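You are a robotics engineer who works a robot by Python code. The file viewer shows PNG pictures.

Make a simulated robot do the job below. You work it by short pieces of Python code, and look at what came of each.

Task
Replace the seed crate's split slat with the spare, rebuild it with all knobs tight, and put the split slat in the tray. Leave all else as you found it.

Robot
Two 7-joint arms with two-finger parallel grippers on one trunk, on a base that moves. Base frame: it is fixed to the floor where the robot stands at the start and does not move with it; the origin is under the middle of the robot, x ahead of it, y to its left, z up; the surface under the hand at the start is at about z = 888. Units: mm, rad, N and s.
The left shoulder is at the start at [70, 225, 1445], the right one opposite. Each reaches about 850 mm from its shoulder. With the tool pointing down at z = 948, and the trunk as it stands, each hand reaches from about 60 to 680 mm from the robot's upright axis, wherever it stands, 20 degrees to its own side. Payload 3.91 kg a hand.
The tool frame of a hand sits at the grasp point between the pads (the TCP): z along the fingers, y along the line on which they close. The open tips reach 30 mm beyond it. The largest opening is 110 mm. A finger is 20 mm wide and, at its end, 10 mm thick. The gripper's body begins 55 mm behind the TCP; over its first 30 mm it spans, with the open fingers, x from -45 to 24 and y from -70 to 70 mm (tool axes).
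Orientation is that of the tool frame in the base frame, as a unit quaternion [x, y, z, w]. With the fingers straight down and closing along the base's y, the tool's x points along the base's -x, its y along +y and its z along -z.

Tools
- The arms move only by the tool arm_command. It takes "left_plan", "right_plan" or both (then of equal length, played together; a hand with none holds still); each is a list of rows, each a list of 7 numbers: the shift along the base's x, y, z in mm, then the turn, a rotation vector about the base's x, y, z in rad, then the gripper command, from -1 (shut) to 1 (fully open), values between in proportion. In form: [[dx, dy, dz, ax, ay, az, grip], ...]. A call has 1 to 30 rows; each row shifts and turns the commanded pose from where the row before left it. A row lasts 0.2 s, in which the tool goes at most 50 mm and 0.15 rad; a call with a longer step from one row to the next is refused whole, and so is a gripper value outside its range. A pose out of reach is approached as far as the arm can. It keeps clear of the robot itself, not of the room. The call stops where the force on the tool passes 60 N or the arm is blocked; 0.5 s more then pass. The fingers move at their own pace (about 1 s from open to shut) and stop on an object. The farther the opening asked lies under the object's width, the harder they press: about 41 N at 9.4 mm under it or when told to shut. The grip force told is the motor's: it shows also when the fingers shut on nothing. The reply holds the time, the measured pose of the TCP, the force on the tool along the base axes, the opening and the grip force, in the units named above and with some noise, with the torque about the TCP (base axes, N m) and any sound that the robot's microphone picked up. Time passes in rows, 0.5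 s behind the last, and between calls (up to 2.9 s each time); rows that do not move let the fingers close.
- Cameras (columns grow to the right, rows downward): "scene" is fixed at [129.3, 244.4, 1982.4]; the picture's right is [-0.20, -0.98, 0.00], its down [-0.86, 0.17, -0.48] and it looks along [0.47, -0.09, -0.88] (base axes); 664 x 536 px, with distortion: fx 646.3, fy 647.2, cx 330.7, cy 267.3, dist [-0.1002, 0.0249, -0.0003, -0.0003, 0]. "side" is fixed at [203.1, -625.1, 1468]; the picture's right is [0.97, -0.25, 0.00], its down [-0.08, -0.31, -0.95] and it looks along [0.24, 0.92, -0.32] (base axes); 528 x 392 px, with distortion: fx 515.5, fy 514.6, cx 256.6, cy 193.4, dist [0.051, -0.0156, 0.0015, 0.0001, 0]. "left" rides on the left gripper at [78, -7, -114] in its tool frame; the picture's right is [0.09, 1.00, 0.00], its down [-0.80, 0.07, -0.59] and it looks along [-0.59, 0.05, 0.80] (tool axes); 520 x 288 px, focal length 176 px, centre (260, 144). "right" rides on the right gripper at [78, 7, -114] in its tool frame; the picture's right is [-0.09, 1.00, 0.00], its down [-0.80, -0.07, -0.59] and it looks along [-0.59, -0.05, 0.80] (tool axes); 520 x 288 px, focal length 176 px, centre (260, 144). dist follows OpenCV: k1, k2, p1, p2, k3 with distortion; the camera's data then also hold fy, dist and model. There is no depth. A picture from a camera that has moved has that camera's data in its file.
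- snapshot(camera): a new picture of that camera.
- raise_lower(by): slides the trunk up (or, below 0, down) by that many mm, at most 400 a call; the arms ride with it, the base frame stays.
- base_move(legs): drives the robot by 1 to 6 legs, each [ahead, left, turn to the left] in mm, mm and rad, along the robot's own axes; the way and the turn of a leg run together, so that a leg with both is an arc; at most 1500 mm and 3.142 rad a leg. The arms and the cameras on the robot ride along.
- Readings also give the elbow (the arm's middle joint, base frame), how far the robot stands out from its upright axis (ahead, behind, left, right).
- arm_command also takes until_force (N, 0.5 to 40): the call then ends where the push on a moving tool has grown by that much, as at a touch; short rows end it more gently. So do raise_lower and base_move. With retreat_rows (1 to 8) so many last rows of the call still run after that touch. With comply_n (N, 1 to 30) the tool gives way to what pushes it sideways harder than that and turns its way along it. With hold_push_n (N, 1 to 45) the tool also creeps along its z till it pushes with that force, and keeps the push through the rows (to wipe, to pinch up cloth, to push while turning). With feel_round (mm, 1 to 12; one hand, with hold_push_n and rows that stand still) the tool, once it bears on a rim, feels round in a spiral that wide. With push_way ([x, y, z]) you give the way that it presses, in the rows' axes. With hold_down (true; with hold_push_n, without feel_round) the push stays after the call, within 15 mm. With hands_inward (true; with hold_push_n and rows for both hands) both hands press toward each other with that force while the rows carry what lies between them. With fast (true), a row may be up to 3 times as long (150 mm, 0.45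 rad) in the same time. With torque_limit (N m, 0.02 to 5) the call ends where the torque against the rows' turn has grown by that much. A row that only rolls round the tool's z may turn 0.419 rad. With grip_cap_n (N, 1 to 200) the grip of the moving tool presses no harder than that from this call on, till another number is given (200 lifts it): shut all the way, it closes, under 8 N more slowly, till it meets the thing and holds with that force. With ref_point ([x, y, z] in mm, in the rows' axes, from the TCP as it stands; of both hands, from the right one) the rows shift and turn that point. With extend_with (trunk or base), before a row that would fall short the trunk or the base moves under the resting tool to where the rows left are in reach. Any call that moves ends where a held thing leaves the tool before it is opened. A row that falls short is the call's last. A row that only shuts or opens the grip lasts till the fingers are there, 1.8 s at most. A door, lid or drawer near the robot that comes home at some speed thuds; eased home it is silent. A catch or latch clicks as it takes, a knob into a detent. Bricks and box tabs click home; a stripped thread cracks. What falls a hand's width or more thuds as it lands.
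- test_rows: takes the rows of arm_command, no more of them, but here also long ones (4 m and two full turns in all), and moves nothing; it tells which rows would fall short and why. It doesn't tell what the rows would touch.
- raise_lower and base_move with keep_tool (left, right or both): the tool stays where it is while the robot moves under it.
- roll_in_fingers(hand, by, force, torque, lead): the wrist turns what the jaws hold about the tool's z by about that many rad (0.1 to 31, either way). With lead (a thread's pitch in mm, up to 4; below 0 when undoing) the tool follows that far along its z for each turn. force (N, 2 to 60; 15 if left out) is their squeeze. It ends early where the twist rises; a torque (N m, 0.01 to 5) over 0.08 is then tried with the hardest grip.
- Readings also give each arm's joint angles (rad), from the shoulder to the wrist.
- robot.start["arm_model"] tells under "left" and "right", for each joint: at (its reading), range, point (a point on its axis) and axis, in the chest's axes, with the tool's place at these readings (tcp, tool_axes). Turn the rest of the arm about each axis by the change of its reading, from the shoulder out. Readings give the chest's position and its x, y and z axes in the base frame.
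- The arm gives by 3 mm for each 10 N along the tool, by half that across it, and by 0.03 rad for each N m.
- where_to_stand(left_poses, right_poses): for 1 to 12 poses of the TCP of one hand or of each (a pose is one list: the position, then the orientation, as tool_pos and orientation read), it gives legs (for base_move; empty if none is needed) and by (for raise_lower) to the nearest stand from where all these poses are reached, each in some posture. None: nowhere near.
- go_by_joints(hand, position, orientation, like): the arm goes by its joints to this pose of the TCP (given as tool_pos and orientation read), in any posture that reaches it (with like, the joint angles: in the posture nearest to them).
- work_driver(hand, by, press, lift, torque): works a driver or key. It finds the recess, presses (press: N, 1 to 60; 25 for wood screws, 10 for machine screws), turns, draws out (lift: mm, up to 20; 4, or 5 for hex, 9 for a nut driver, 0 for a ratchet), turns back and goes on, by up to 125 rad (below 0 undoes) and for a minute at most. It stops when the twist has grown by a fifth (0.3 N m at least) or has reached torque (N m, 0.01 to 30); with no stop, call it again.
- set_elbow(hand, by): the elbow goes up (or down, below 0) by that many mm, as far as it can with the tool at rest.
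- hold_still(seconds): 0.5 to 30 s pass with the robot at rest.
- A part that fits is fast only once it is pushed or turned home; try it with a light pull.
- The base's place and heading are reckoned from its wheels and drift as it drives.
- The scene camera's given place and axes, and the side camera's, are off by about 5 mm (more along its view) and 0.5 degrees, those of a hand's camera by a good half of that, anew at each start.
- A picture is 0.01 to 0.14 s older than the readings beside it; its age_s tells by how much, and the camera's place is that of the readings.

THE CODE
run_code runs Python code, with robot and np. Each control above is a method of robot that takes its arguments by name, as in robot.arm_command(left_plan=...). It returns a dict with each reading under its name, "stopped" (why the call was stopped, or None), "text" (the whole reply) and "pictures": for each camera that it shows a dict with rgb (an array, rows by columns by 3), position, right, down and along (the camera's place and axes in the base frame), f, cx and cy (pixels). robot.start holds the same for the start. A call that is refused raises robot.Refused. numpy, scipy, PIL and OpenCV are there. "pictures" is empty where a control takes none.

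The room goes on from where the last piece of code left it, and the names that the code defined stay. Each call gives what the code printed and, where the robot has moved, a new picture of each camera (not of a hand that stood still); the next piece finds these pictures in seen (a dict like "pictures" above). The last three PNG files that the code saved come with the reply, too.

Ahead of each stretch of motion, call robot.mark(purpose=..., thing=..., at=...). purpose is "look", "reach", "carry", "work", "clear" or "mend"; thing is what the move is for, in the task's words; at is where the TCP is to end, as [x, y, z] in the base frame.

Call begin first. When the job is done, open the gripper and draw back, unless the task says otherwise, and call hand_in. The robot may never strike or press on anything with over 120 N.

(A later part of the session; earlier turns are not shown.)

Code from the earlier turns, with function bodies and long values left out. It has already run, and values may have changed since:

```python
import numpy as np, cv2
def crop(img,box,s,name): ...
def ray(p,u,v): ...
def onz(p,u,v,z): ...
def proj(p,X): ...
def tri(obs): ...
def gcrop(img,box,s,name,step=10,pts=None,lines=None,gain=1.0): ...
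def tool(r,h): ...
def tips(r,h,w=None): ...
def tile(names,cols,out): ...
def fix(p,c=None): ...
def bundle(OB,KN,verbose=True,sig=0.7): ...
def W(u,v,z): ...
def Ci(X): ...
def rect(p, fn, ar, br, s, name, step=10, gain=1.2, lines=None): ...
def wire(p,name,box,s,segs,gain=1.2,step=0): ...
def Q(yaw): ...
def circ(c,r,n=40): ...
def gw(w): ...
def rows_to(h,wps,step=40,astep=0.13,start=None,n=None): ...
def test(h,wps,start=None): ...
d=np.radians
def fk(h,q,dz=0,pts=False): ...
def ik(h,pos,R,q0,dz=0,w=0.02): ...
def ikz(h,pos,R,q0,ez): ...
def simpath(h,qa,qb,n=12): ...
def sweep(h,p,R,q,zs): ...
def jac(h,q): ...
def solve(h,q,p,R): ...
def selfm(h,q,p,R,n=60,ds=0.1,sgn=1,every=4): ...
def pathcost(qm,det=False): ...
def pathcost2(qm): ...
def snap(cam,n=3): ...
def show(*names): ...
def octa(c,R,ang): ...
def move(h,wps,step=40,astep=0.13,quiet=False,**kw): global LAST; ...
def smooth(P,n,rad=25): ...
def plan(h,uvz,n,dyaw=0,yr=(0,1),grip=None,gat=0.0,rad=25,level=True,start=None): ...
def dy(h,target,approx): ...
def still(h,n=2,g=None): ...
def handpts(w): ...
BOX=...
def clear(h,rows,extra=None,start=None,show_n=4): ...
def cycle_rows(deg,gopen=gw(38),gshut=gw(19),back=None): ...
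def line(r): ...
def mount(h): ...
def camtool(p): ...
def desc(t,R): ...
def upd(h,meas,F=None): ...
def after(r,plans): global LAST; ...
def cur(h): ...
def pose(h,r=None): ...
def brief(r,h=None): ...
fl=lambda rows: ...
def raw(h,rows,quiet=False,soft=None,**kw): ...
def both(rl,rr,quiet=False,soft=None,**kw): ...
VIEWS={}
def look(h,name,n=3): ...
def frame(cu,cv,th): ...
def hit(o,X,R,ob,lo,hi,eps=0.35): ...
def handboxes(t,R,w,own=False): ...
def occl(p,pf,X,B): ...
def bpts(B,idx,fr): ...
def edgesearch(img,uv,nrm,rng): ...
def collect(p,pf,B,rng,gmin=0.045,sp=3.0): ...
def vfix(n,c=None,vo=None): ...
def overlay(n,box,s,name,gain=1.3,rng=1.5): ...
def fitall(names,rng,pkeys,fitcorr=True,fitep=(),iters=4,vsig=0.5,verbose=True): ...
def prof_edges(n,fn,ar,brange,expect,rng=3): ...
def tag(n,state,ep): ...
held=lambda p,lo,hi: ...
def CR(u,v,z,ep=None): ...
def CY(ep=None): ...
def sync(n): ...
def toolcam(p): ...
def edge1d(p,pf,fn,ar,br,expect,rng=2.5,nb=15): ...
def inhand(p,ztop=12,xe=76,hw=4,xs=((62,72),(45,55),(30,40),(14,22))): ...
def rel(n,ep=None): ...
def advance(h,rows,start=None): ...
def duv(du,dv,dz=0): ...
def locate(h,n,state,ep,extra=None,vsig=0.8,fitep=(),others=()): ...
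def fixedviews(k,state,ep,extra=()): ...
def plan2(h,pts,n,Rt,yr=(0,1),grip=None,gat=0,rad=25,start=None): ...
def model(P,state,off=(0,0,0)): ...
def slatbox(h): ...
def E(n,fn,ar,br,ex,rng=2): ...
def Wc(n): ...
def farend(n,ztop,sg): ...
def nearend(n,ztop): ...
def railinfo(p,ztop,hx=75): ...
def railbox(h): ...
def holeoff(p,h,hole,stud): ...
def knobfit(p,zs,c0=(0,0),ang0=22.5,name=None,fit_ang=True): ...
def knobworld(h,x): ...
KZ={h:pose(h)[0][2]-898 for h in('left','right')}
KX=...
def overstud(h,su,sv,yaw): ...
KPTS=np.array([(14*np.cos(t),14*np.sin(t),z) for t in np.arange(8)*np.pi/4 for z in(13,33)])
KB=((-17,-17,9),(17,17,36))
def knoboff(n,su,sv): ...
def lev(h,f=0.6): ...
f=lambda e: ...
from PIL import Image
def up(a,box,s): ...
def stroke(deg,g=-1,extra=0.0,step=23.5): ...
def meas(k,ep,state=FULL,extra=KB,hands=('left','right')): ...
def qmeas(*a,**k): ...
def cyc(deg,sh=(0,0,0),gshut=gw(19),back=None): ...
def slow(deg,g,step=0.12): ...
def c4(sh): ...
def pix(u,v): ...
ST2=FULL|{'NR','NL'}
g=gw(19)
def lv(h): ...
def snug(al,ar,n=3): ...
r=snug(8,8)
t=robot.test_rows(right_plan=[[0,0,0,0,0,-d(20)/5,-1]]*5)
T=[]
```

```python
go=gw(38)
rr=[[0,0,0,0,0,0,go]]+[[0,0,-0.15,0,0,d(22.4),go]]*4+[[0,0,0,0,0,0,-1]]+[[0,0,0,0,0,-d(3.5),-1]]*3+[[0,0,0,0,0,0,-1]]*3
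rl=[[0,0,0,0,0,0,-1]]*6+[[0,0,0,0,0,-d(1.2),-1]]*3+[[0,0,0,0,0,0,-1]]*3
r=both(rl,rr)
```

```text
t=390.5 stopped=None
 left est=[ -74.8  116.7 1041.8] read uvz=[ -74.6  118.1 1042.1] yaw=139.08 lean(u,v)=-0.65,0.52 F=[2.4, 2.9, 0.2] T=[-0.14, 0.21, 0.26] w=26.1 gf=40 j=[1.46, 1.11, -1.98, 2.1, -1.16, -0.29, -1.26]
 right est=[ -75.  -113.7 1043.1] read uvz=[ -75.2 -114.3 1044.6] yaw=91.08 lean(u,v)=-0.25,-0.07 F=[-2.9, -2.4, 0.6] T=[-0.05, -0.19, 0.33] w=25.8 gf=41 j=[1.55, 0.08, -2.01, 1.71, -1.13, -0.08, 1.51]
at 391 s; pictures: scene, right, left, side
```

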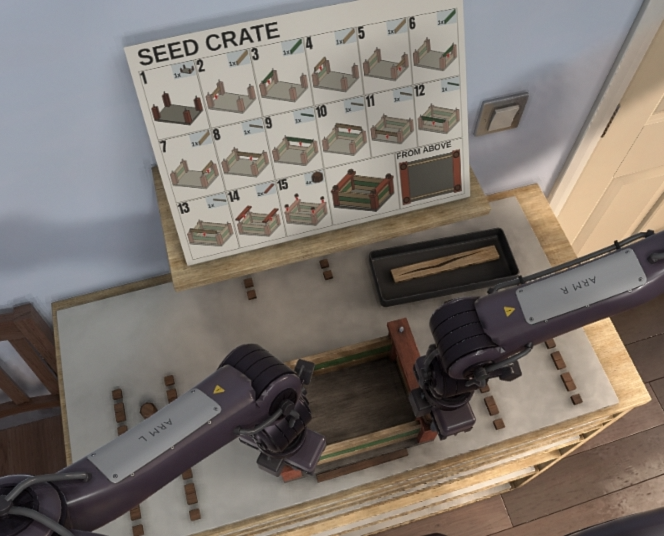

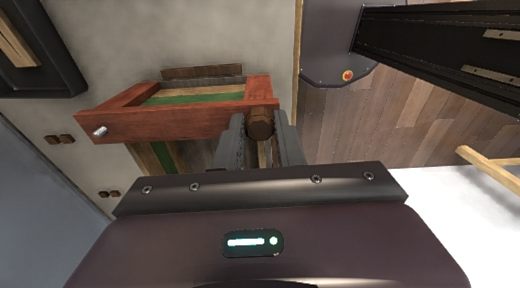

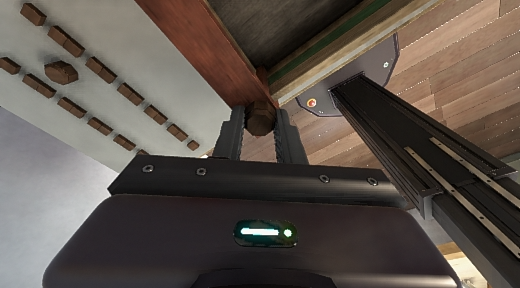

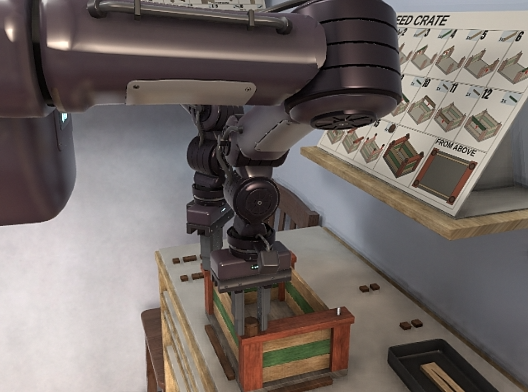

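```python
r=snug(6,5)
```

```text
l [ -74.4  118.1 1042.2] y133.4 F[1.5, 2.4, 0.4] T0.48 w26.1 | r [ -75.1 -114.3 1044.7] y86.7 F[-3.2, -1.6, -0.3] T0.51 w25.8 t=391.6 None [-1.36, 1.58] [[-0.02, 0.26, 0.48], [0.02, -0.09, 0.51]]
at 392 s; pictures: scene, right, left, side
```

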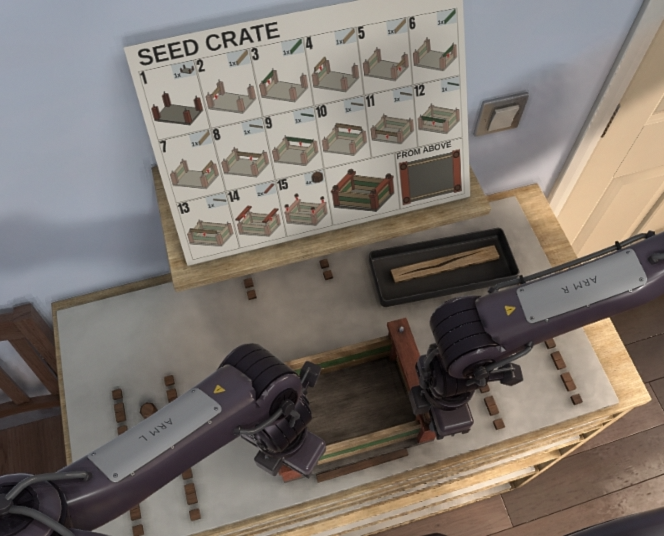

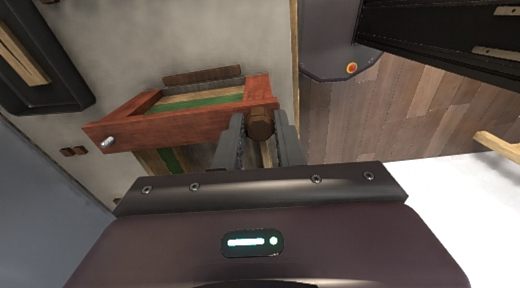

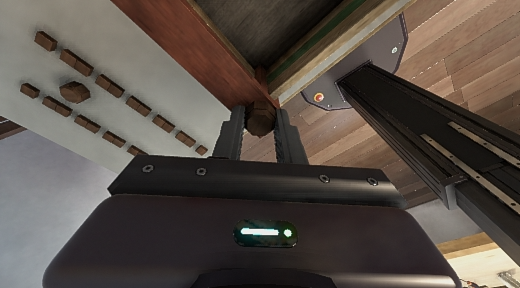

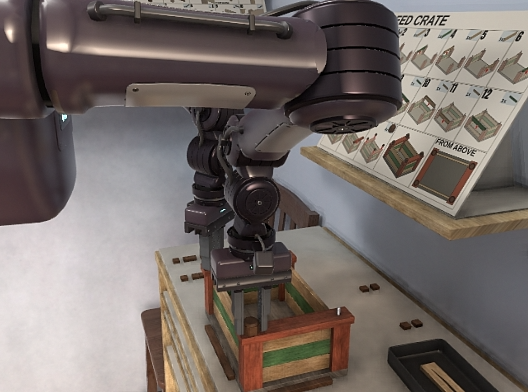

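```python
o=qmeas(58,17,ST2,KB)
def lying(n,c,z=915,nm='/tmp/t.png'):
    rect(vfix(n),lambda a,b:W(b,a,z),(c[1]+30,c[1]-30),(c[0]+30,c[0]-30),6,nm,step=10,gain=1.8); return np.array(Image.open(nm))
Image.fromarray(np.hstack([lying('L58',(92,327)),lying('S58',(92,327)),lying('R55',(54,-297)),lying('R57',(54,-297))])).save('/tmp/k.png')
FLp=np.array([92.0,327.4]); FRp=np.array([54.3,-297.6])
pL,pR=pose('left')[0],pose('right')[0]
go=gw(40)
rl=[[0,0,0,0,0,0,go]]+plan('left',[(pL[0],pL[1],1075),(-10,250,1075),(FLp[0],FLp[1],1020),(FLp[0],FLp[1],958)],21,dy('left',-67.5,159),yr=(0.05,1),grip=go,rad=25)
rr=[[0,0,0,0,0,0,go]]+plan('right',[(pR[0],pR[1],1075),(-15,-230,1075),(FRp[0],FRp[1],1020),(FRp[0],FRp[1],958)],21,dy('right',112.5,26),yr=(0.2,0.9),grip=go,rad=25)
clear('left',rl,show_n=6); clear('right',rr,show_n=6)
print(robot.test_rows(left_plan=fl(rl),right_plan=fl(rr))['text'])
```

```text
L58 tcp in crate [ -76.11  114.5  1042.08] yaw 133.90 lean -0.61 0.60
R58 tcp in crate [ -74.98 -116.27 1043.04] yaw 87.19 lean -0.28 0.18
[ 0.14959673  0.73342634 -0.59935969]
left clearance [('railL', (2.8, 0)), ('knobNL', (7.7, 0)), ('lyingFL', (10.4, 21)), ('wallL', (14.4, 0)), ('postNL', (14.5, 0)), ('wallN', (15.0, 0))]
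right clearance [('railR', (3.9, 0)), ('knobNR', (6.1, 0)), ('lyingFR', (10.2, 21)), ('postNR', (15.7, 0)), ('wallR', (15.9, 0)), ('wallN', (22.2, 0))]
every row is in reach
at 392 s; pictures: scene, side, t.png, k.png
```

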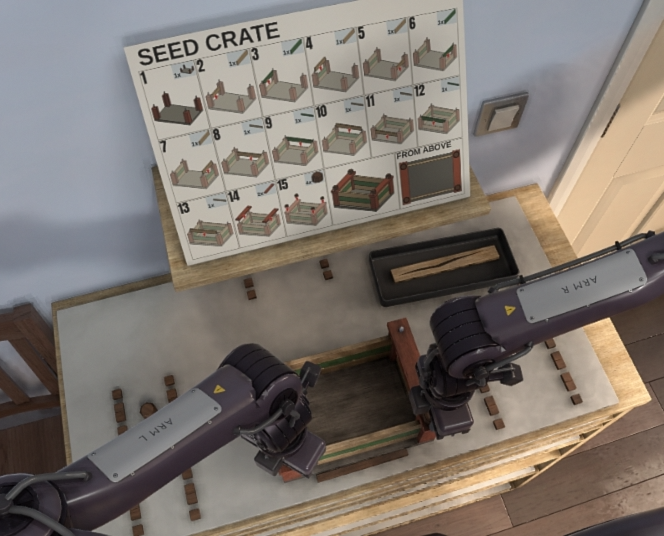

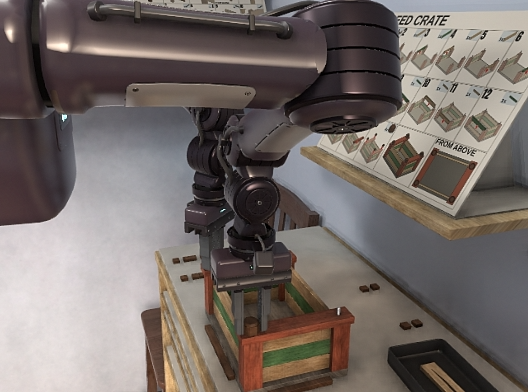

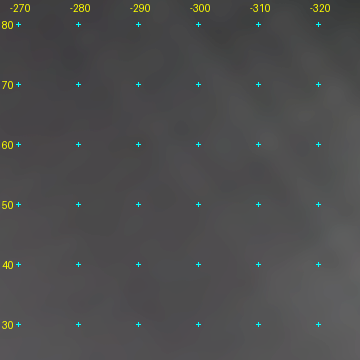

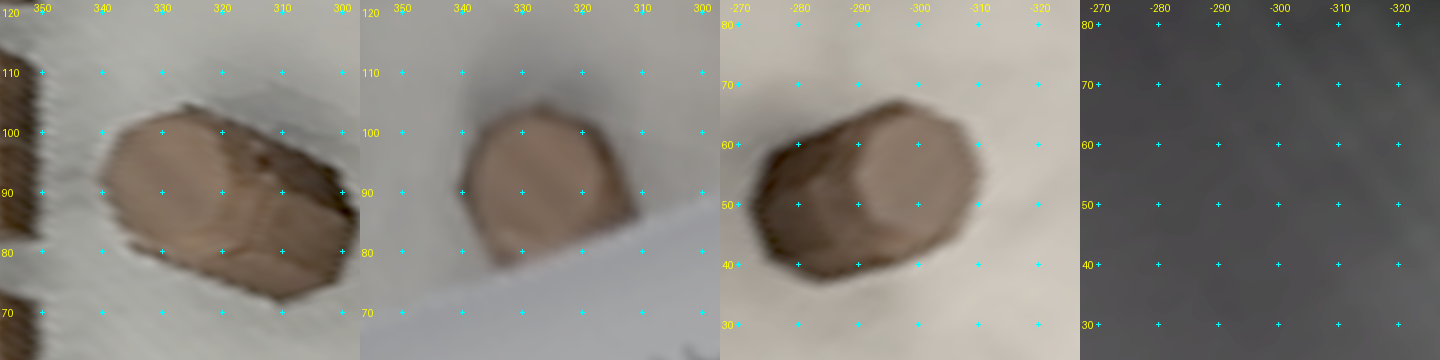

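```python
robot.mark(purpose='reach',thing='the two far knobs on the mat',at=[float(x) for x in W(FRp[0],FRp[1],958)])
r=both(rl,rr)
o=qmeas(59,18,ST2,None)
X={}
for h in('left','right'):
    z=pose(h)[0][2]; X[h]=knobfit(VIEWS[h[0].upper()+'59'],(z-898,z-915),name='/tmp/%s.png'%h); print(h,pose(h),knobworld(h,X[h]))
Image.fromarray(np.hstack([np.array(Image.open('/tmp/left.png')),np.array(Image.open('/tmp/right.png'))])).save('/tmp/k.png')
```

```text
t=397.5 stopped=None
 left est=[ 91.7 328.1 957.5] read uvz=[ 91.3 328.7 957.1] yaw=-68.51 lean(u,v)=-0.02,0.16 F=[-0.9, 1.0, -0.9] T=[-0.01, 0.0, 0.0] w=40.1 gf=0 j=[1.19, 0.96, -1.77, 0.99, -1.02, 0.08, 0.53]
 right est=[  54.  -297.7  958.1] read uvz=[  53.7 -297.8  958.2] yaw=111.33 lean(u,v)=0.25,-0.05 F=[0.5, -0.3, 0.5] T=[-0.02, 0.01, 0.02] w=39.6 gf=0 j=[1.47, 0.35, -2.21, 1.31, -0.89, 0.06, 0.56]
L59 tcp in crate [ 86.92 328.53 956.35] yaw -68.12 lean -0.02 0.25
R59 tcp in crate [  55.81 -299.98  958.98] yaw 111.87 lean 0.27 0.02
[-0.00687639  0.48174448 -0.49218166]
left knob in tool [-0.66 -0.9  21.07] n 24 res 0.19
left (array([ 91.14717374, 328.71755542, 956.64417132]), np.float64(-68.51365115186967)) [ 90.53137038 327.91881473 905.99781308]
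right knob in tool [-0.13 -0.18 21.16] n 24 res 0.25
right (array([  54.55305853, -299.52186446,  958.97530376]), np.float64(111.32884810088534)) [  54.9032133  -299.38060906  906.0008992 ]
at 398 s; pictures: scene, right, left, side, left.png, right.png, k.png
```

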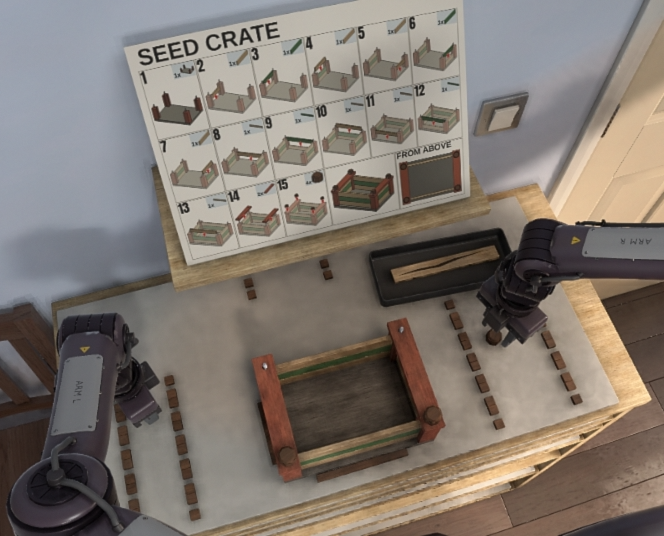

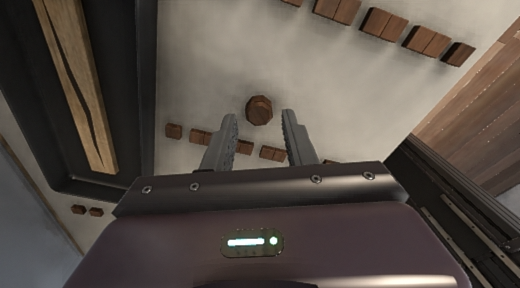

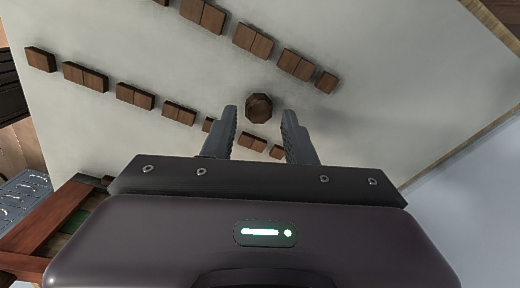

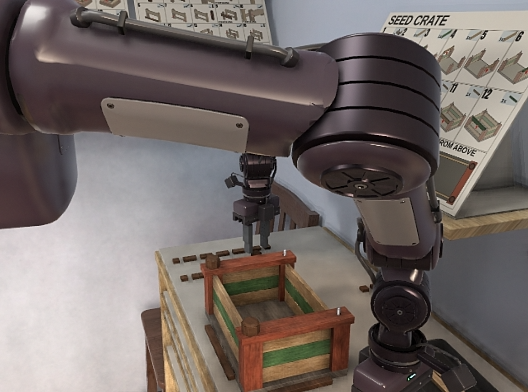

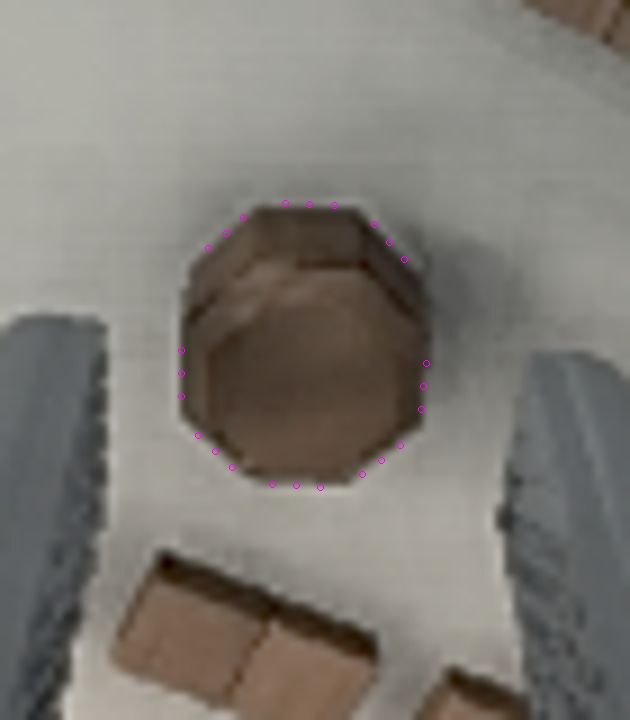

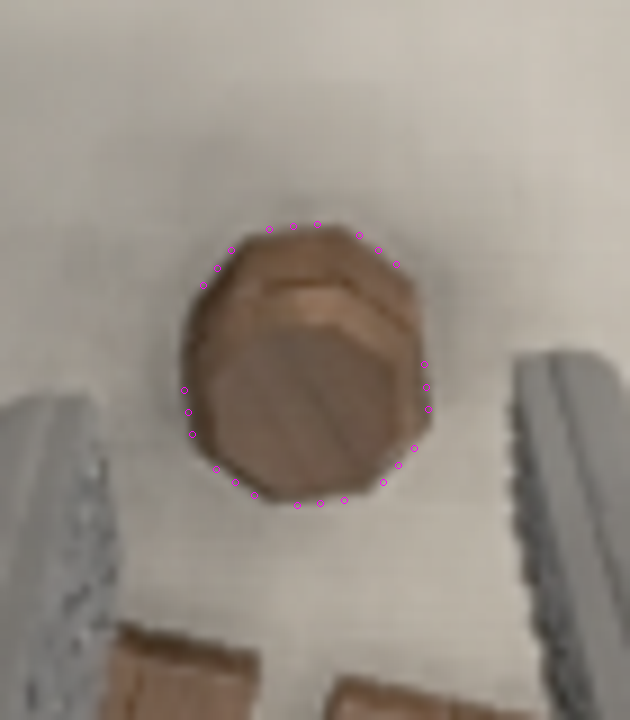

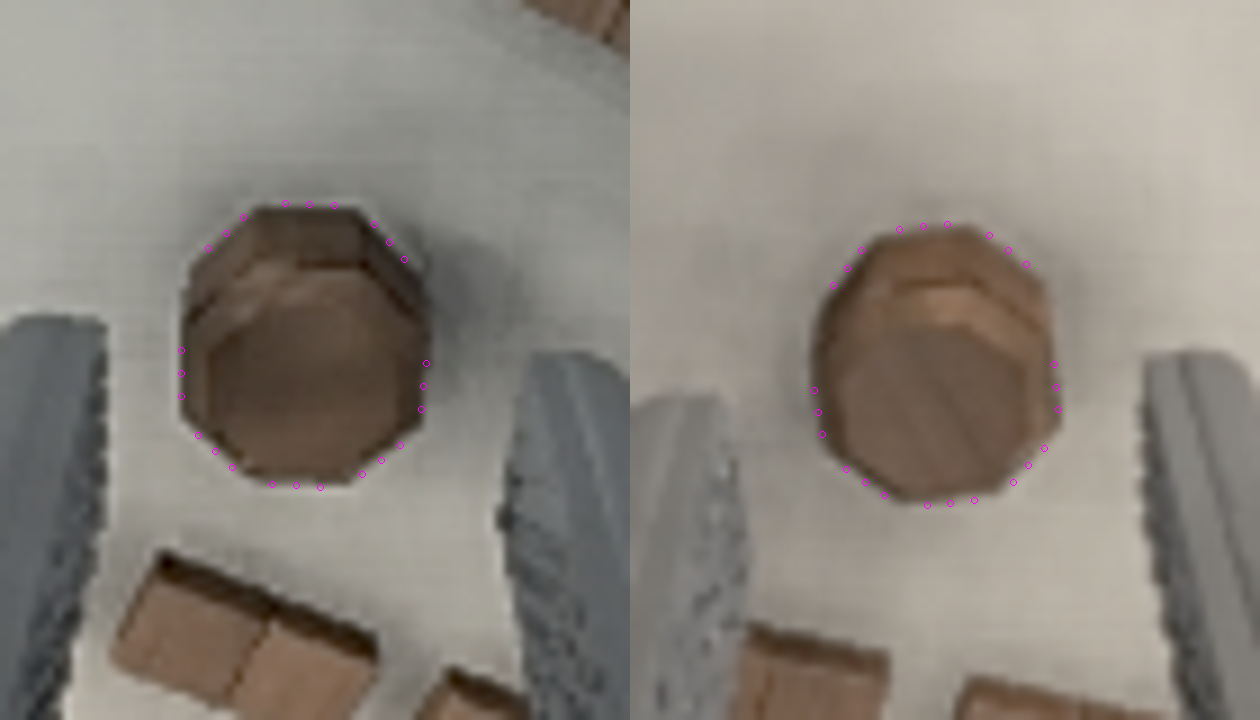

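```python
R_={}
for h in('left','right'):
    k=knobworld(h,X[h]); R_[h]=plan(h,[(k[0],k[1],930.8)],4,1.0,grip=go)+[[0,0,0,0,0,0,-1]]
robot.mark(purpose='reach',thing='the two far knobs on the mat',at=[float(x) for x in W(54.9,-299.4,930.8)])
r=both(R_['left'],R_['right'])
o=qmeas(60,19,ST2,KB)
for h in('left','right'):
    z=o[h][0][2]; KZ[h]=z-898; KX[h]=knobfit(VIEWS[h[0].upper()+'60'],(z-898,z-915),name='/tmp/%s.png'%h); print(h,pose(h),KZ[h])
Image.fromarray(np.hstack([np.array(Image.open('/tmp/left.png')),np.array(Image.open('/tmp/right.png'))])).save('/tmp/k.png')
```

```text
t=399.7 stopped=None
 left est=[ 90.7 327.8 931. ] read uvz=[ 91.6 326.8 932.9] yaw=-67.59 lean(u,v)=0.18,-0.14 F=[-0.5, -0.5, -0.3] T=[0.02, 0.02, 0.0] w=25.7 gf=41 j=[1.13, 0.91, -1.77, 0.91, -0.97, 0.1, 0.54]
 right est=[  55.  -299.2  930.6] read uvz=[  55.7 -297.7  929.9] yaw=112.15 lean(u,v)=-0.12,0.23 F=[1.2, 0.1, 2.5] T=[0.01, -0.05, -0.01] w=26.0 gf=41 j=[1.4, 0.31, -2.22, 1.21, -0.85, 0.07, 0.51]
L60 tcp in crate [ 86.79 327.05 931.32] yaw -67.05 lean 0.23 -0.17
R60 tcp in crate [  56.27 -300.27  930.46] yaw 112.59 lean -0.03 0.16
[-0.01034686  0.46376411 -0.49679782]
left knob in tool [ 1.53 -0.21 22.78] n 18 res 0.31
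left (array([ 90.80174189, 327.2180617 , 931.29304949]), np.float64(-67.58998234127249)) 33.322742694002955
right knob in tool [-1.320e+00 -2.000e-02  2.478e+01] n 18 res 0.29
right (array([  54.80227347, -299.83763961,  929.71234497]), np.float64(112.15452815328939)) 32.4623449741016
at 400 s; pictures: scene, right, left, side, left.png, right.png, k.png
```

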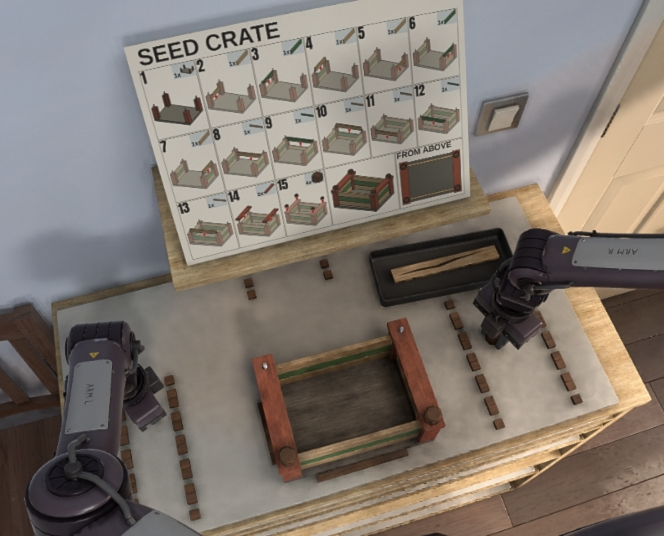

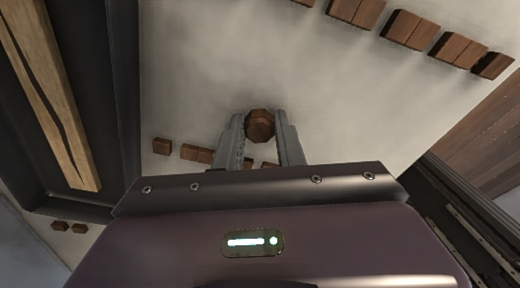

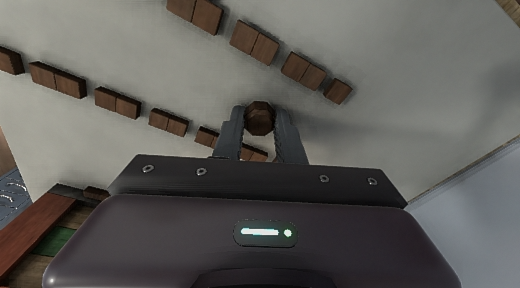

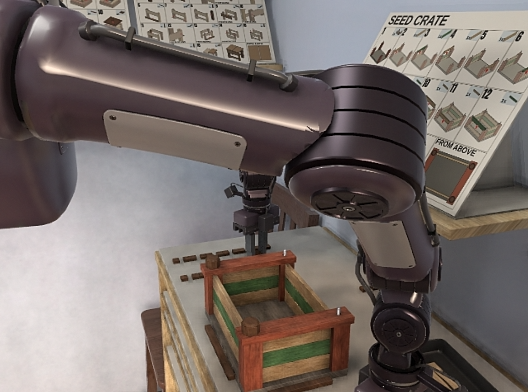

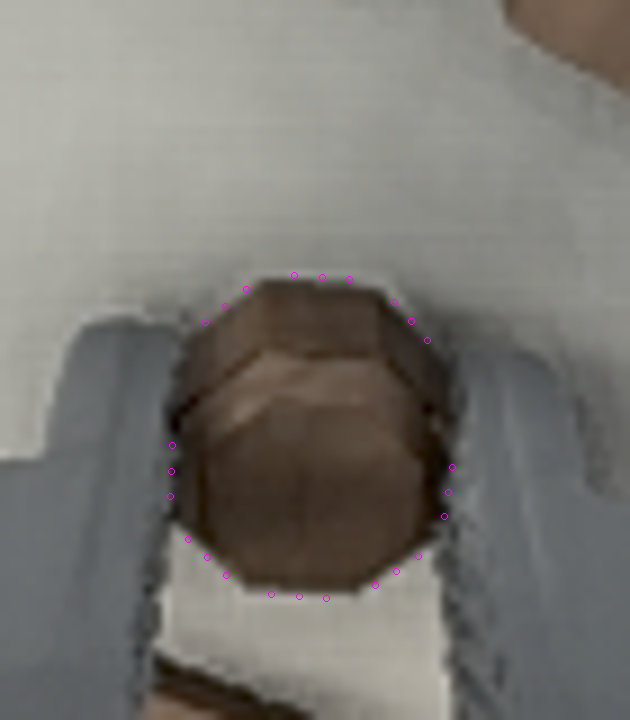

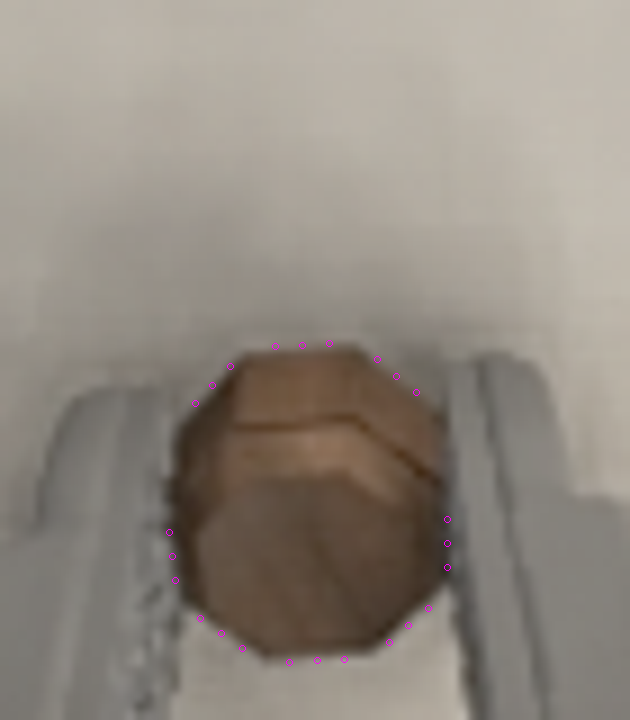

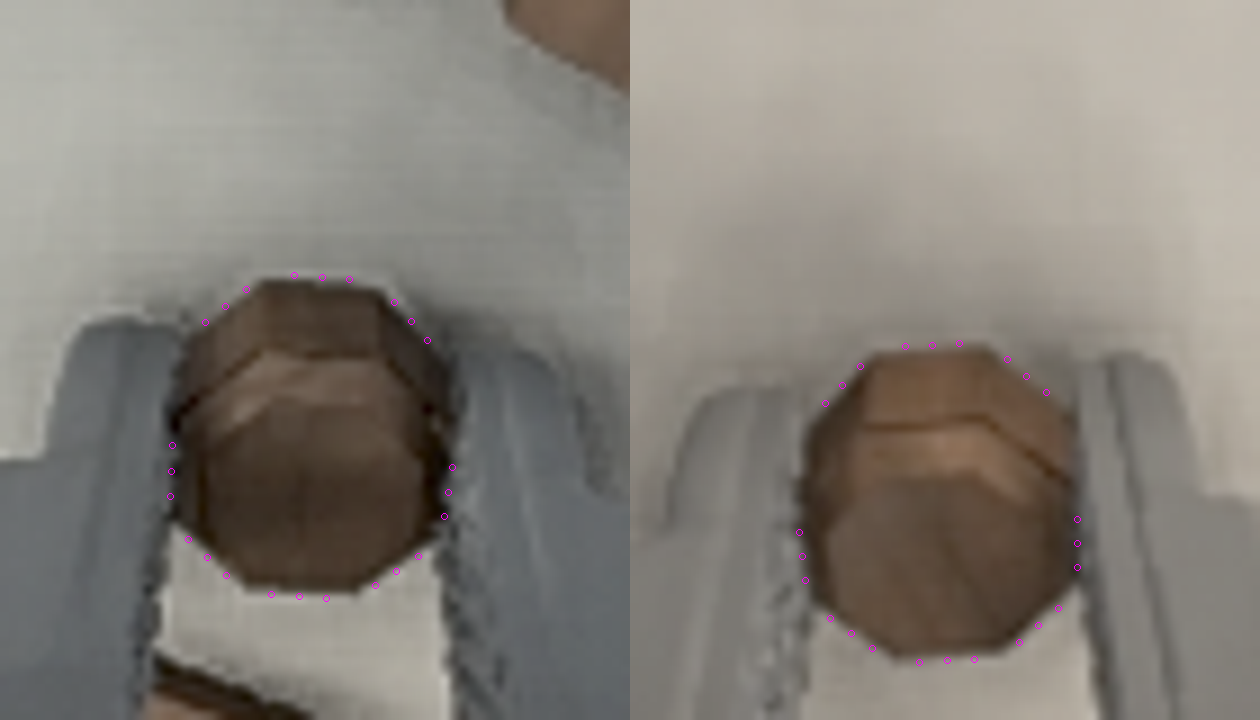

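```python
for n in('lyingFR','lyingFL'): BOX.pop(n,None)
for n,(a,b) in dict(FR=(1,-1),FL=(1,1)).items():
    c=CR(a*74.86,b*114.87,0); BOX['knob'+n]=((c[0]-3,c[0]+3),(c[1]-3,c[1]+3),(997,1022))
pL,pR=pose('left')[0],pose('right')[0]
tL=overstud('left',1,1,22.5); tR=overstud('right',1,-1,112.5); print(tL,tR)
rl=plan('left',[(pL[0]-3,pL[1],990),(68,235,1070),(tL[0]-1,tL[1]+25,1066),(tL[0],tL[1],1061)],16,dy('left',22.5,90),yr=(0.12,0.9),rad=30)
rr=plan('right',[(pR[0],pR[1],990),(62,-220,1070),(tR[0]-1,tR[1]-25,1066),(tR[0],tR[1],1060)],16,dy('right',112.5,0),rad=30)
clear('left',rl,extra=KPTS,show_n=6); clear('right',rr,extra=KPTS,show_n=6)
print(robot.test_rows(left_plan=fl(rl),right_plan=fl(rr))['text'])
print(robot.test_rows(left_plan=fl(rl+stroke(-135)),right_plan=fl(rr+stroke(-135)))['text'])
```

```text
(np.float64(78.38510447470718), np.float64(115.91434789297885)) (np.float64(75.61667804334262), np.float64(-115.82070516310583))
left clearance [('knobFL', (8.1, 15)), ('shelf', (18.4, 15)), ('railL', (19.0, 15)), ('postFL', (30.0, 15)), ('wallF', (30.1, 15)), ('wallL', (30.5, 15))]
right clearance [('knobFR', (7.5, 15)), ('shelf', (13.6, 14)), ('railR', (18.0, 15)), ('postFR', (29.0, 15)), ('wallR', (29.1, 15)), ('wallF', (29.2, 15))]
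every row is in reach
every row is in reach
at 400 s; pictures: scene, side
```

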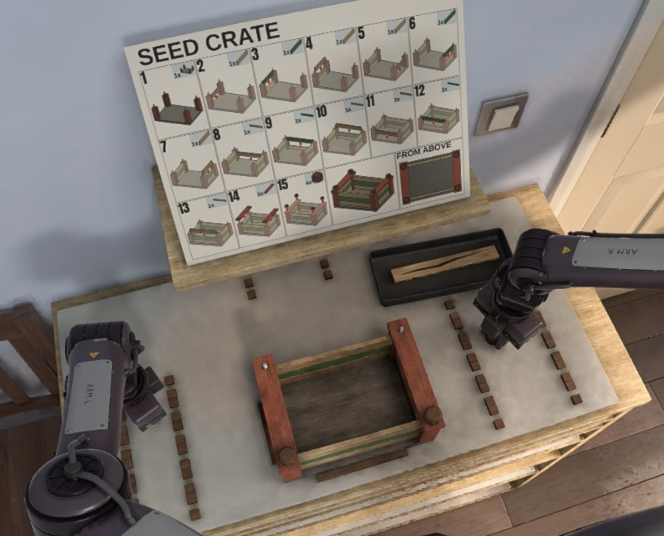

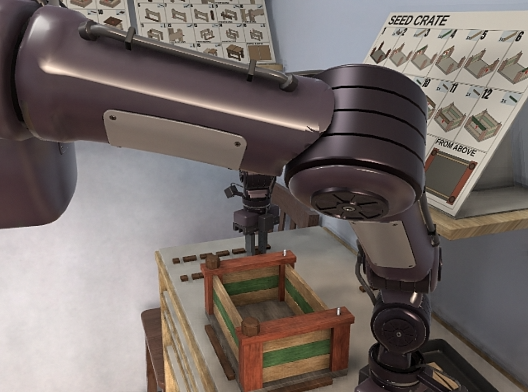

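```python
robot.mark(purpose='carry',thing='far knobs onto their studs',at=[float(x) for x in W(tR[0],tR[1],1044)])
r=both(rl,rr)
o=qmeas(61,20,ST2,KB)
E_={}
for h,sv in(('left',1),('right',-1)):
    n=h[0].upper()+'61'; KX[h]=knobfit(VIEWS[n],(KZ[h],KZ[h]-17),c0=KX[h][:2],name='/tmp/%s.png'%h); E_[h]=knoboff(n,1,sv)
Image.fromarray(np.hstack([up(VIEWS['L61']['rgb'],(190,50,330,190),5),up(VIEWS['R61']['rgb'],(190,50,330,190),5)])).save('/tmp/k.png')
```

```text
t=403.5 stopped=None
 left est=[  78.8  115.8 1062.2] read uvz=[  79.3  115.8 1063.7] yaw=22.99 lean(u,v)=-0.17,-0.38 F=[-0.4, 1.0, 0.1] T=[0.0, -0.03, 0.0] w=25.7 gf=41 j=[1.32, 0.87, -1.58, 1.54, -1.36, -0.15, 2.71]
 right est=[  75.7 -114.7 1060.7] read uvz=[  75.9 -112.9 1061.8] yaw=112.67 lean(u,v)=0.09,-0.07 F=[-0.7, 0.4, -0.9] T=[0.0, -0.02, -0.02] w=26.0 gf=41 j=[1.58, -0.08, -2.04, 1.11, -1.14, 0.21, 0.76]
L61 tcp in crate [  76.88  115.28 1064.71] yaw 23.56 lean -0.12 -0.31
R61 tcp in crate [  76.21 -113.6  1060.71] yaw 113.09 lean 0.12 -0.05
[-0.02049041  0.48470933 -0.54648306]
left knob in tool [ 1.9  -0.36 20.76] n 18 res 0.29
L61 tcp in crate [  76.88  115.28 1064.71] yaw 23.56 lean -0.12 -0.31
left knob bottom [  75.21  114.01 1031.4 ] to move [-0.35  0.86]
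right knob in tool [-1.120e+00  1.000e-02  2.114e+01] n 21 res 0.35
R61 tcp in crate [  76.21 -113.6  1060.71] yaw 113.09 lean 0.12 -0.05
right knob bottom [  75.82 -112.61 1028.25] to move [-0.96 -2.26]
at 403 s; pictures: scene, right, left, side, left.png, right.png, k.png
```

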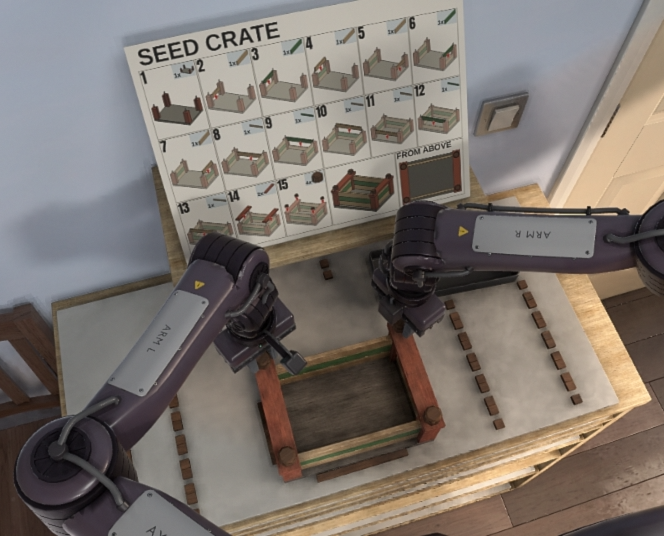

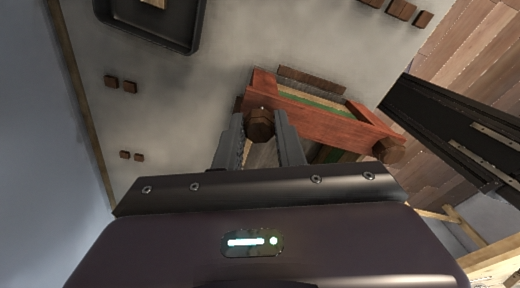

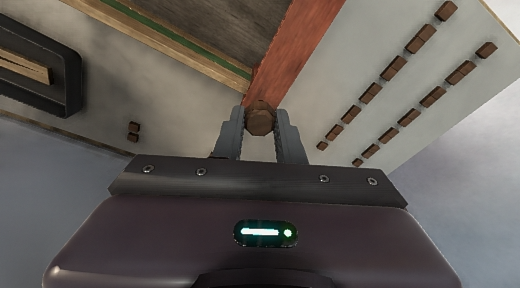

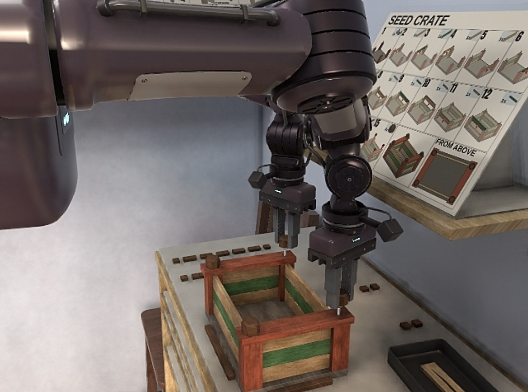

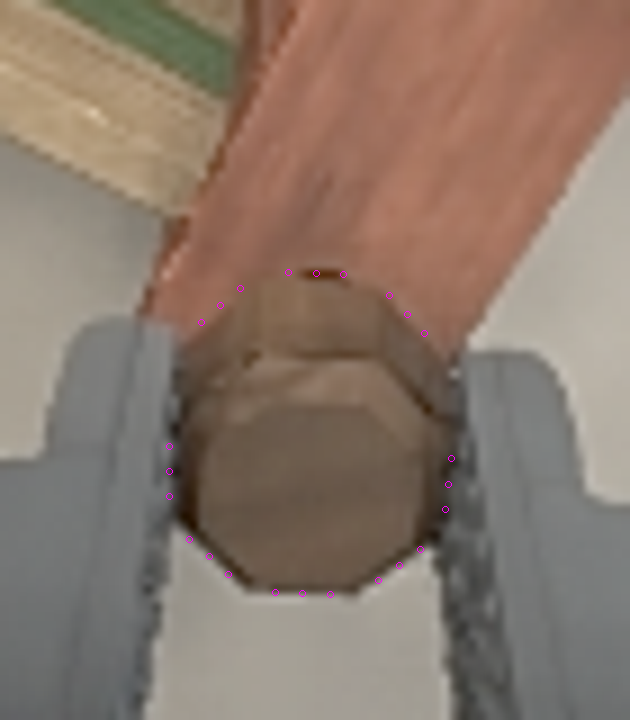

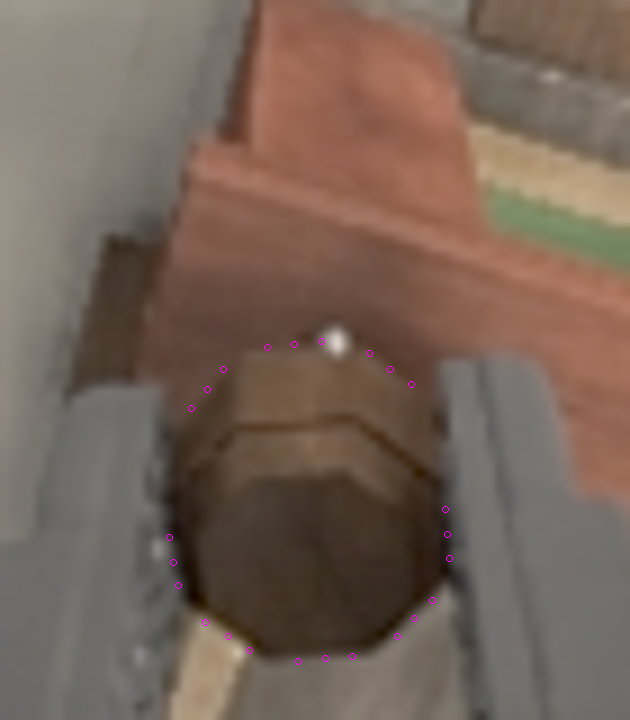

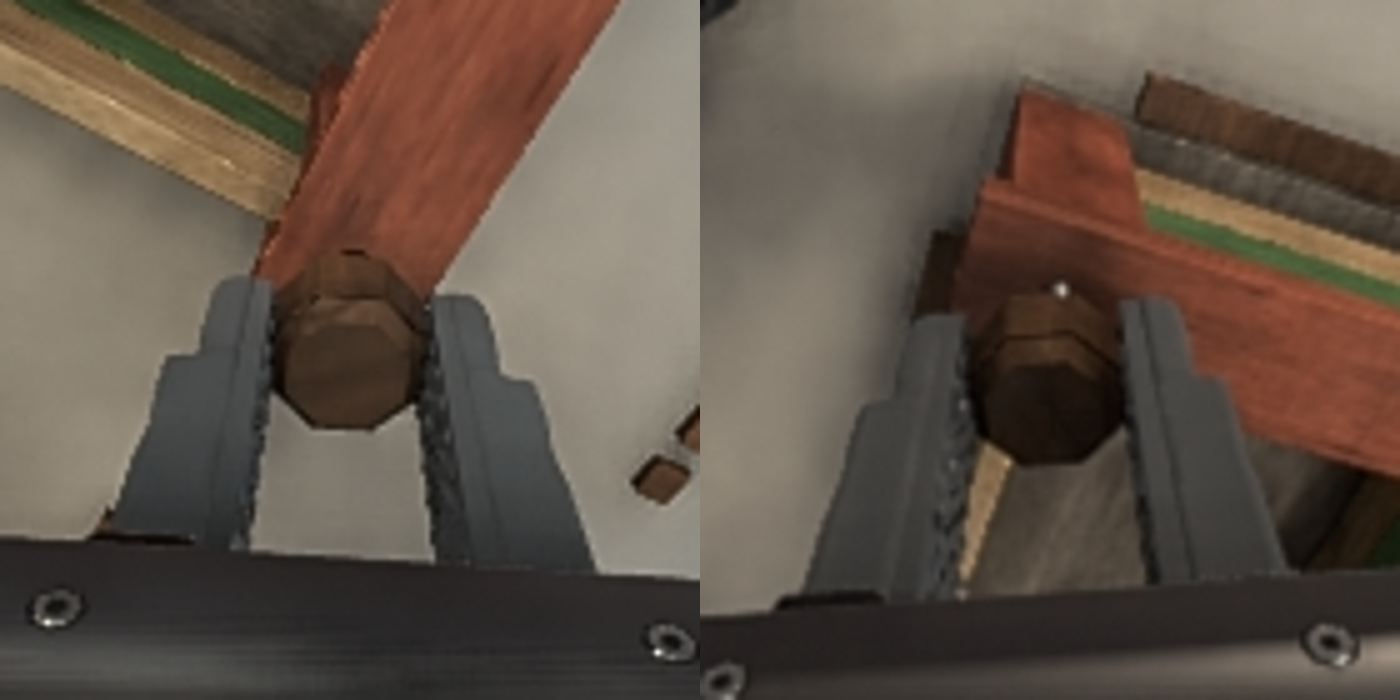

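```python
KX['left']=np.array([1.65,-0.28,22]); KX['right']=np.array([-1.25,0,22])
R_={}
for h,sv in(('left',1),('right',-1)):
    n=h[0].upper()+'61'; e=knoboff(n,1,sv); dz=1024.3-(o[h][0][2]-KZ[h]); R_[h]=[[*duv(e[0]/2,e[1]/2,dz/2),0,0,0,-1]]*2
r=both(R_['left'],R_['right'])
o=qmeas(62,21,ST2,KB)
for h,sv in(('left',1),('right',-1)): E_[h]=knoboff(h[0].upper()+'62',1,sv)
```

```text
L61 tcp in crate [  76.88  115.28 1064.71] yaw 23.56 lean -0.12 -0.31
left knob bottom [  75.41  114.19 1031.4 ] to move [-0.55  0.68]
R61 tcp in crate [  76.21 -113.6  1060.71] yaw 113.09 lean 0.12 -0.05
right knob bottom [  75.78 -112.48 1028.25] to move [-0.92 -2.39]
t=405.0 stopped=None
 left est=[  78.9  116.4 1056.8] read uvz=[  79.4  115.2 1057.1] yaw=22.85 lean(u,v)=-0.29,-0.39 F=[0.2, -0.6, 0.0] T=[-0.01, -0.02, 0.03] w=25.7 gf=41 j=[1.31, 0.87, -1.58, 1.53, -1.35, -0.16, 2.7]
 right est=[  75.4 -115.7 1056.6] read uvz=[  74.9 -115.3 1055.6] yaw=112.67 lean(u,v)=0.09,-0.07 F=[-0.3, 0.2, 0.1] T=[-0.03, 0.0, 0.02] w=26.0 gf=41 j=[1.57, -0.07, -2.05, 1.12, -1.14, 0.2, 0.76]
L62 tcp in crate [  76.68  115.13 1058.29] yaw 23.37 lean -0.31 -0.35
R62 tcp in crate [  75.03 -116.13 1056.93] yaw 113.11 lean 0.15 -0.12
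[-0.01039954  0.47630145 -0.53655035]
L62 tcp in crate [  76.68  115.13 1058.29] yaw 23.37 lean -0.31 -0.35
left knob bottom [  75.09  114.02 1024.98] to move [-0.23  0.85]
R62 tcp in crate [  75.03 -116.13 1056.93] yaw 113.11 lean 0.15 -0.12
right knob bottom [  74.63 -115.04 1024.46] to move [0.23 0.17]
at 405 s; pictures: scene, right, left, side
```

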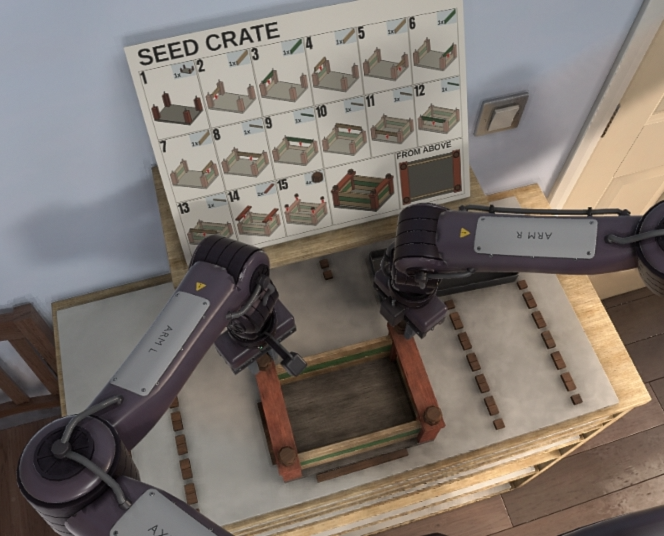

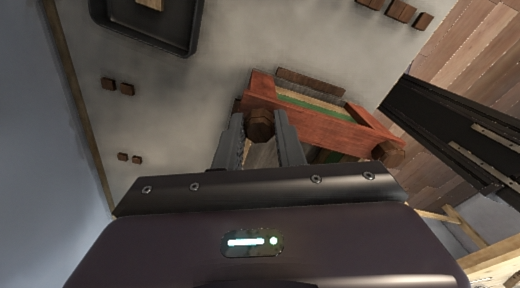

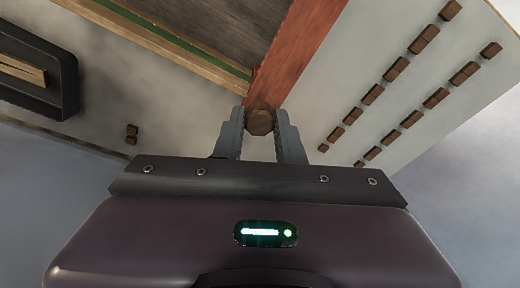

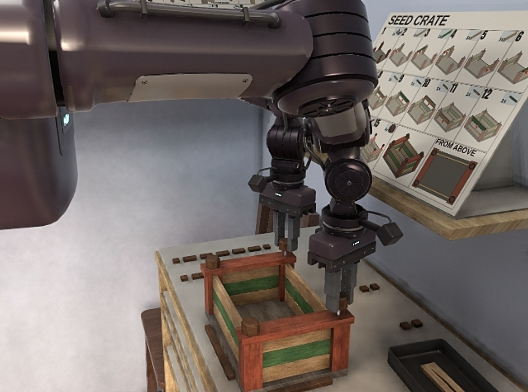

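```python
rl=[[*duv(-0.25,0.9,-1.0),0,0,0,-1]]+[[0,0,-13.2/7,0,0,0,-1]]*7
rr=[[*duv(0.2,0.15,-1.0),0,0,0,-1]]+[[0,0,-12.8/7,0,0,0,-1]]*7
r=both(rl,rr,until_force=12)
o=qmeas(63,22,ST2,KB)
for h,sv in(('left',1),('right',-1)): E_[h]=knoboff(h[0].upper()+'63',1,sv)
```

```text
t=406.7 stopped=stopped in row 6 (left hand): the force on the tool changed by as much as was asked; the commanded pose now lies on the row's line, as far along as the tool got
 left est=[  78.9  118.1 1054.6] read uvz=[  78.   118.2 1054.6] yaw=22.85 lean(u,v)=-0.02,-0.58 F=[0.0, 0.7, -0.4] T=[0.01, -0.02, -0.04] w=25.7 gf=41 j=[1.3, 0.87, -1.58, 1.53, -1.34, -0.16, 2.69]
 right est=[  75.4 -115.8 1050. ] read uvz=[  75.3 -116.3 1050. ] yaw=112.67 lean(u,v)=0.09,-0.07 F=[-0.5, -0.1, -0.7] T=[-0.01, -0.02, -0.02] w=26.0 gf=41 j=[1.56, -0.08, -2.05, 1.11, -1.13, 0.19, 0.75]
L63 tcp in crate [  77.08  116.89 1056.58] yaw 23.40 lean 0.00 -0.57
R63 tcp in crate [  75.08 -116.45 1051.27] yaw 113.07 lean 0.08 -0.04
[-0.01234156  0.45399266 -0.54614976]
L63 tcp in crate [  77.08  116.89 1056.58] yaw 23.40 lean 0.00 -0.57
left knob bottom [  75.68  115.65 1023.26] to move [-0.82 -0.78]
R63 tcp in crate [  75.08 -116.45 1051.27] yaw 113.07 lean 0.08 -0.04
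right knob bottom [  74.64 -115.32 1018.81] to move [0.22 0.45]
at 407 s; pictures: scene, right, side
```

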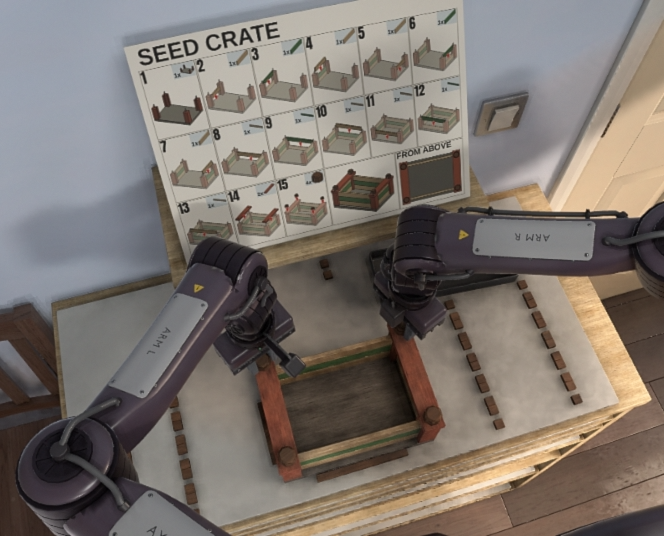

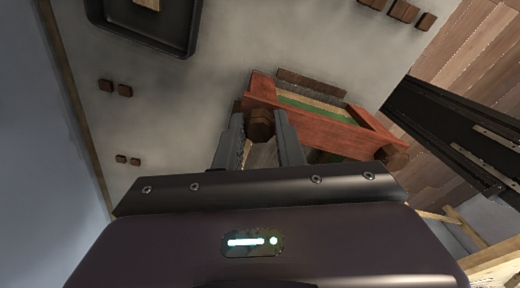

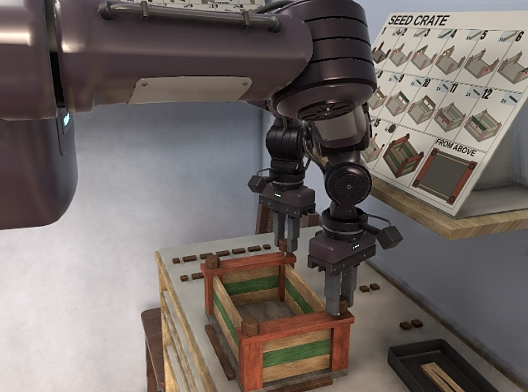

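```python
rl=[[*duv(-0.4,-0.45,0.15),0,0,0,-1]]*2+still('left',2)
rr=[[*duv(0.05,0.1,-7.8/4),0,0,0,-1]]*4
r=both(rl,rr,until_force=12)
o=qmeas(64,23,ST2,KB)
for h,sv in(('left',1),('right',-1)): E_[h]=knoboff(h[0].upper()+'64',1,sv)
knobfit(VIEWS['L64'],(KZ['left'],KZ['left']-17),c0=KX['left'][:2])
```

```text
t=407.9 stopped=None
 left est=[  78.3  116.3 1056.1] read uvz=[  75.4  115.7 1054.1] yaw=22.85 lean(u,v)=-0.19,-0.26 F=[0.8, 0.2, -0.4] T=[0.04, -0.01, -0.05] w=25.7 gf=41 j=[1.3, 0.87, -1.58, 1.53, -1.34, -0.16, 2.7]
 right est=[  75.5 -115.8 1043.4] read uvz=[  75.7 -116.1 1043.3] yaw=112.67 lean(u,v)=0.25,-0.04 F=[-0.3, -2.0, 2.1] T=[0.03, -0.06, -0.01] w=25.9 gf=40 j=[1.55, -0.08, -2.06, 1.09, -1.12, 0.19, 0.74]
L64 tcp in crate [  74.36  115.36 1056.46] yaw 23.34 lean -0.30 -0.18
R64 tcp in crate [  74.76 -116.21 1043.91] yaw 113.01 lean 0.20 -0.05
[ 0.30716405  0.45812349 -0.42233738]
L64 tcp in crate [  74.36  115.36 1056.46] yaw 23.34 lean -0.30 -0.18
left knob bottom [  72.78  114.35 1023.15] to move [2.08 0.52]
R64 tcp in crate [  74.76 -116.21 1043.91] yaw 113.01 lean 0.20 -0.05
right knob bottom [  74.39 -115.09 1011.44] to move [0.47 0.22]
left knob in tool [ 1.54 -0.21 20.84] n 18 res 0.28
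at 408 s; pictures: scene, right, side
```

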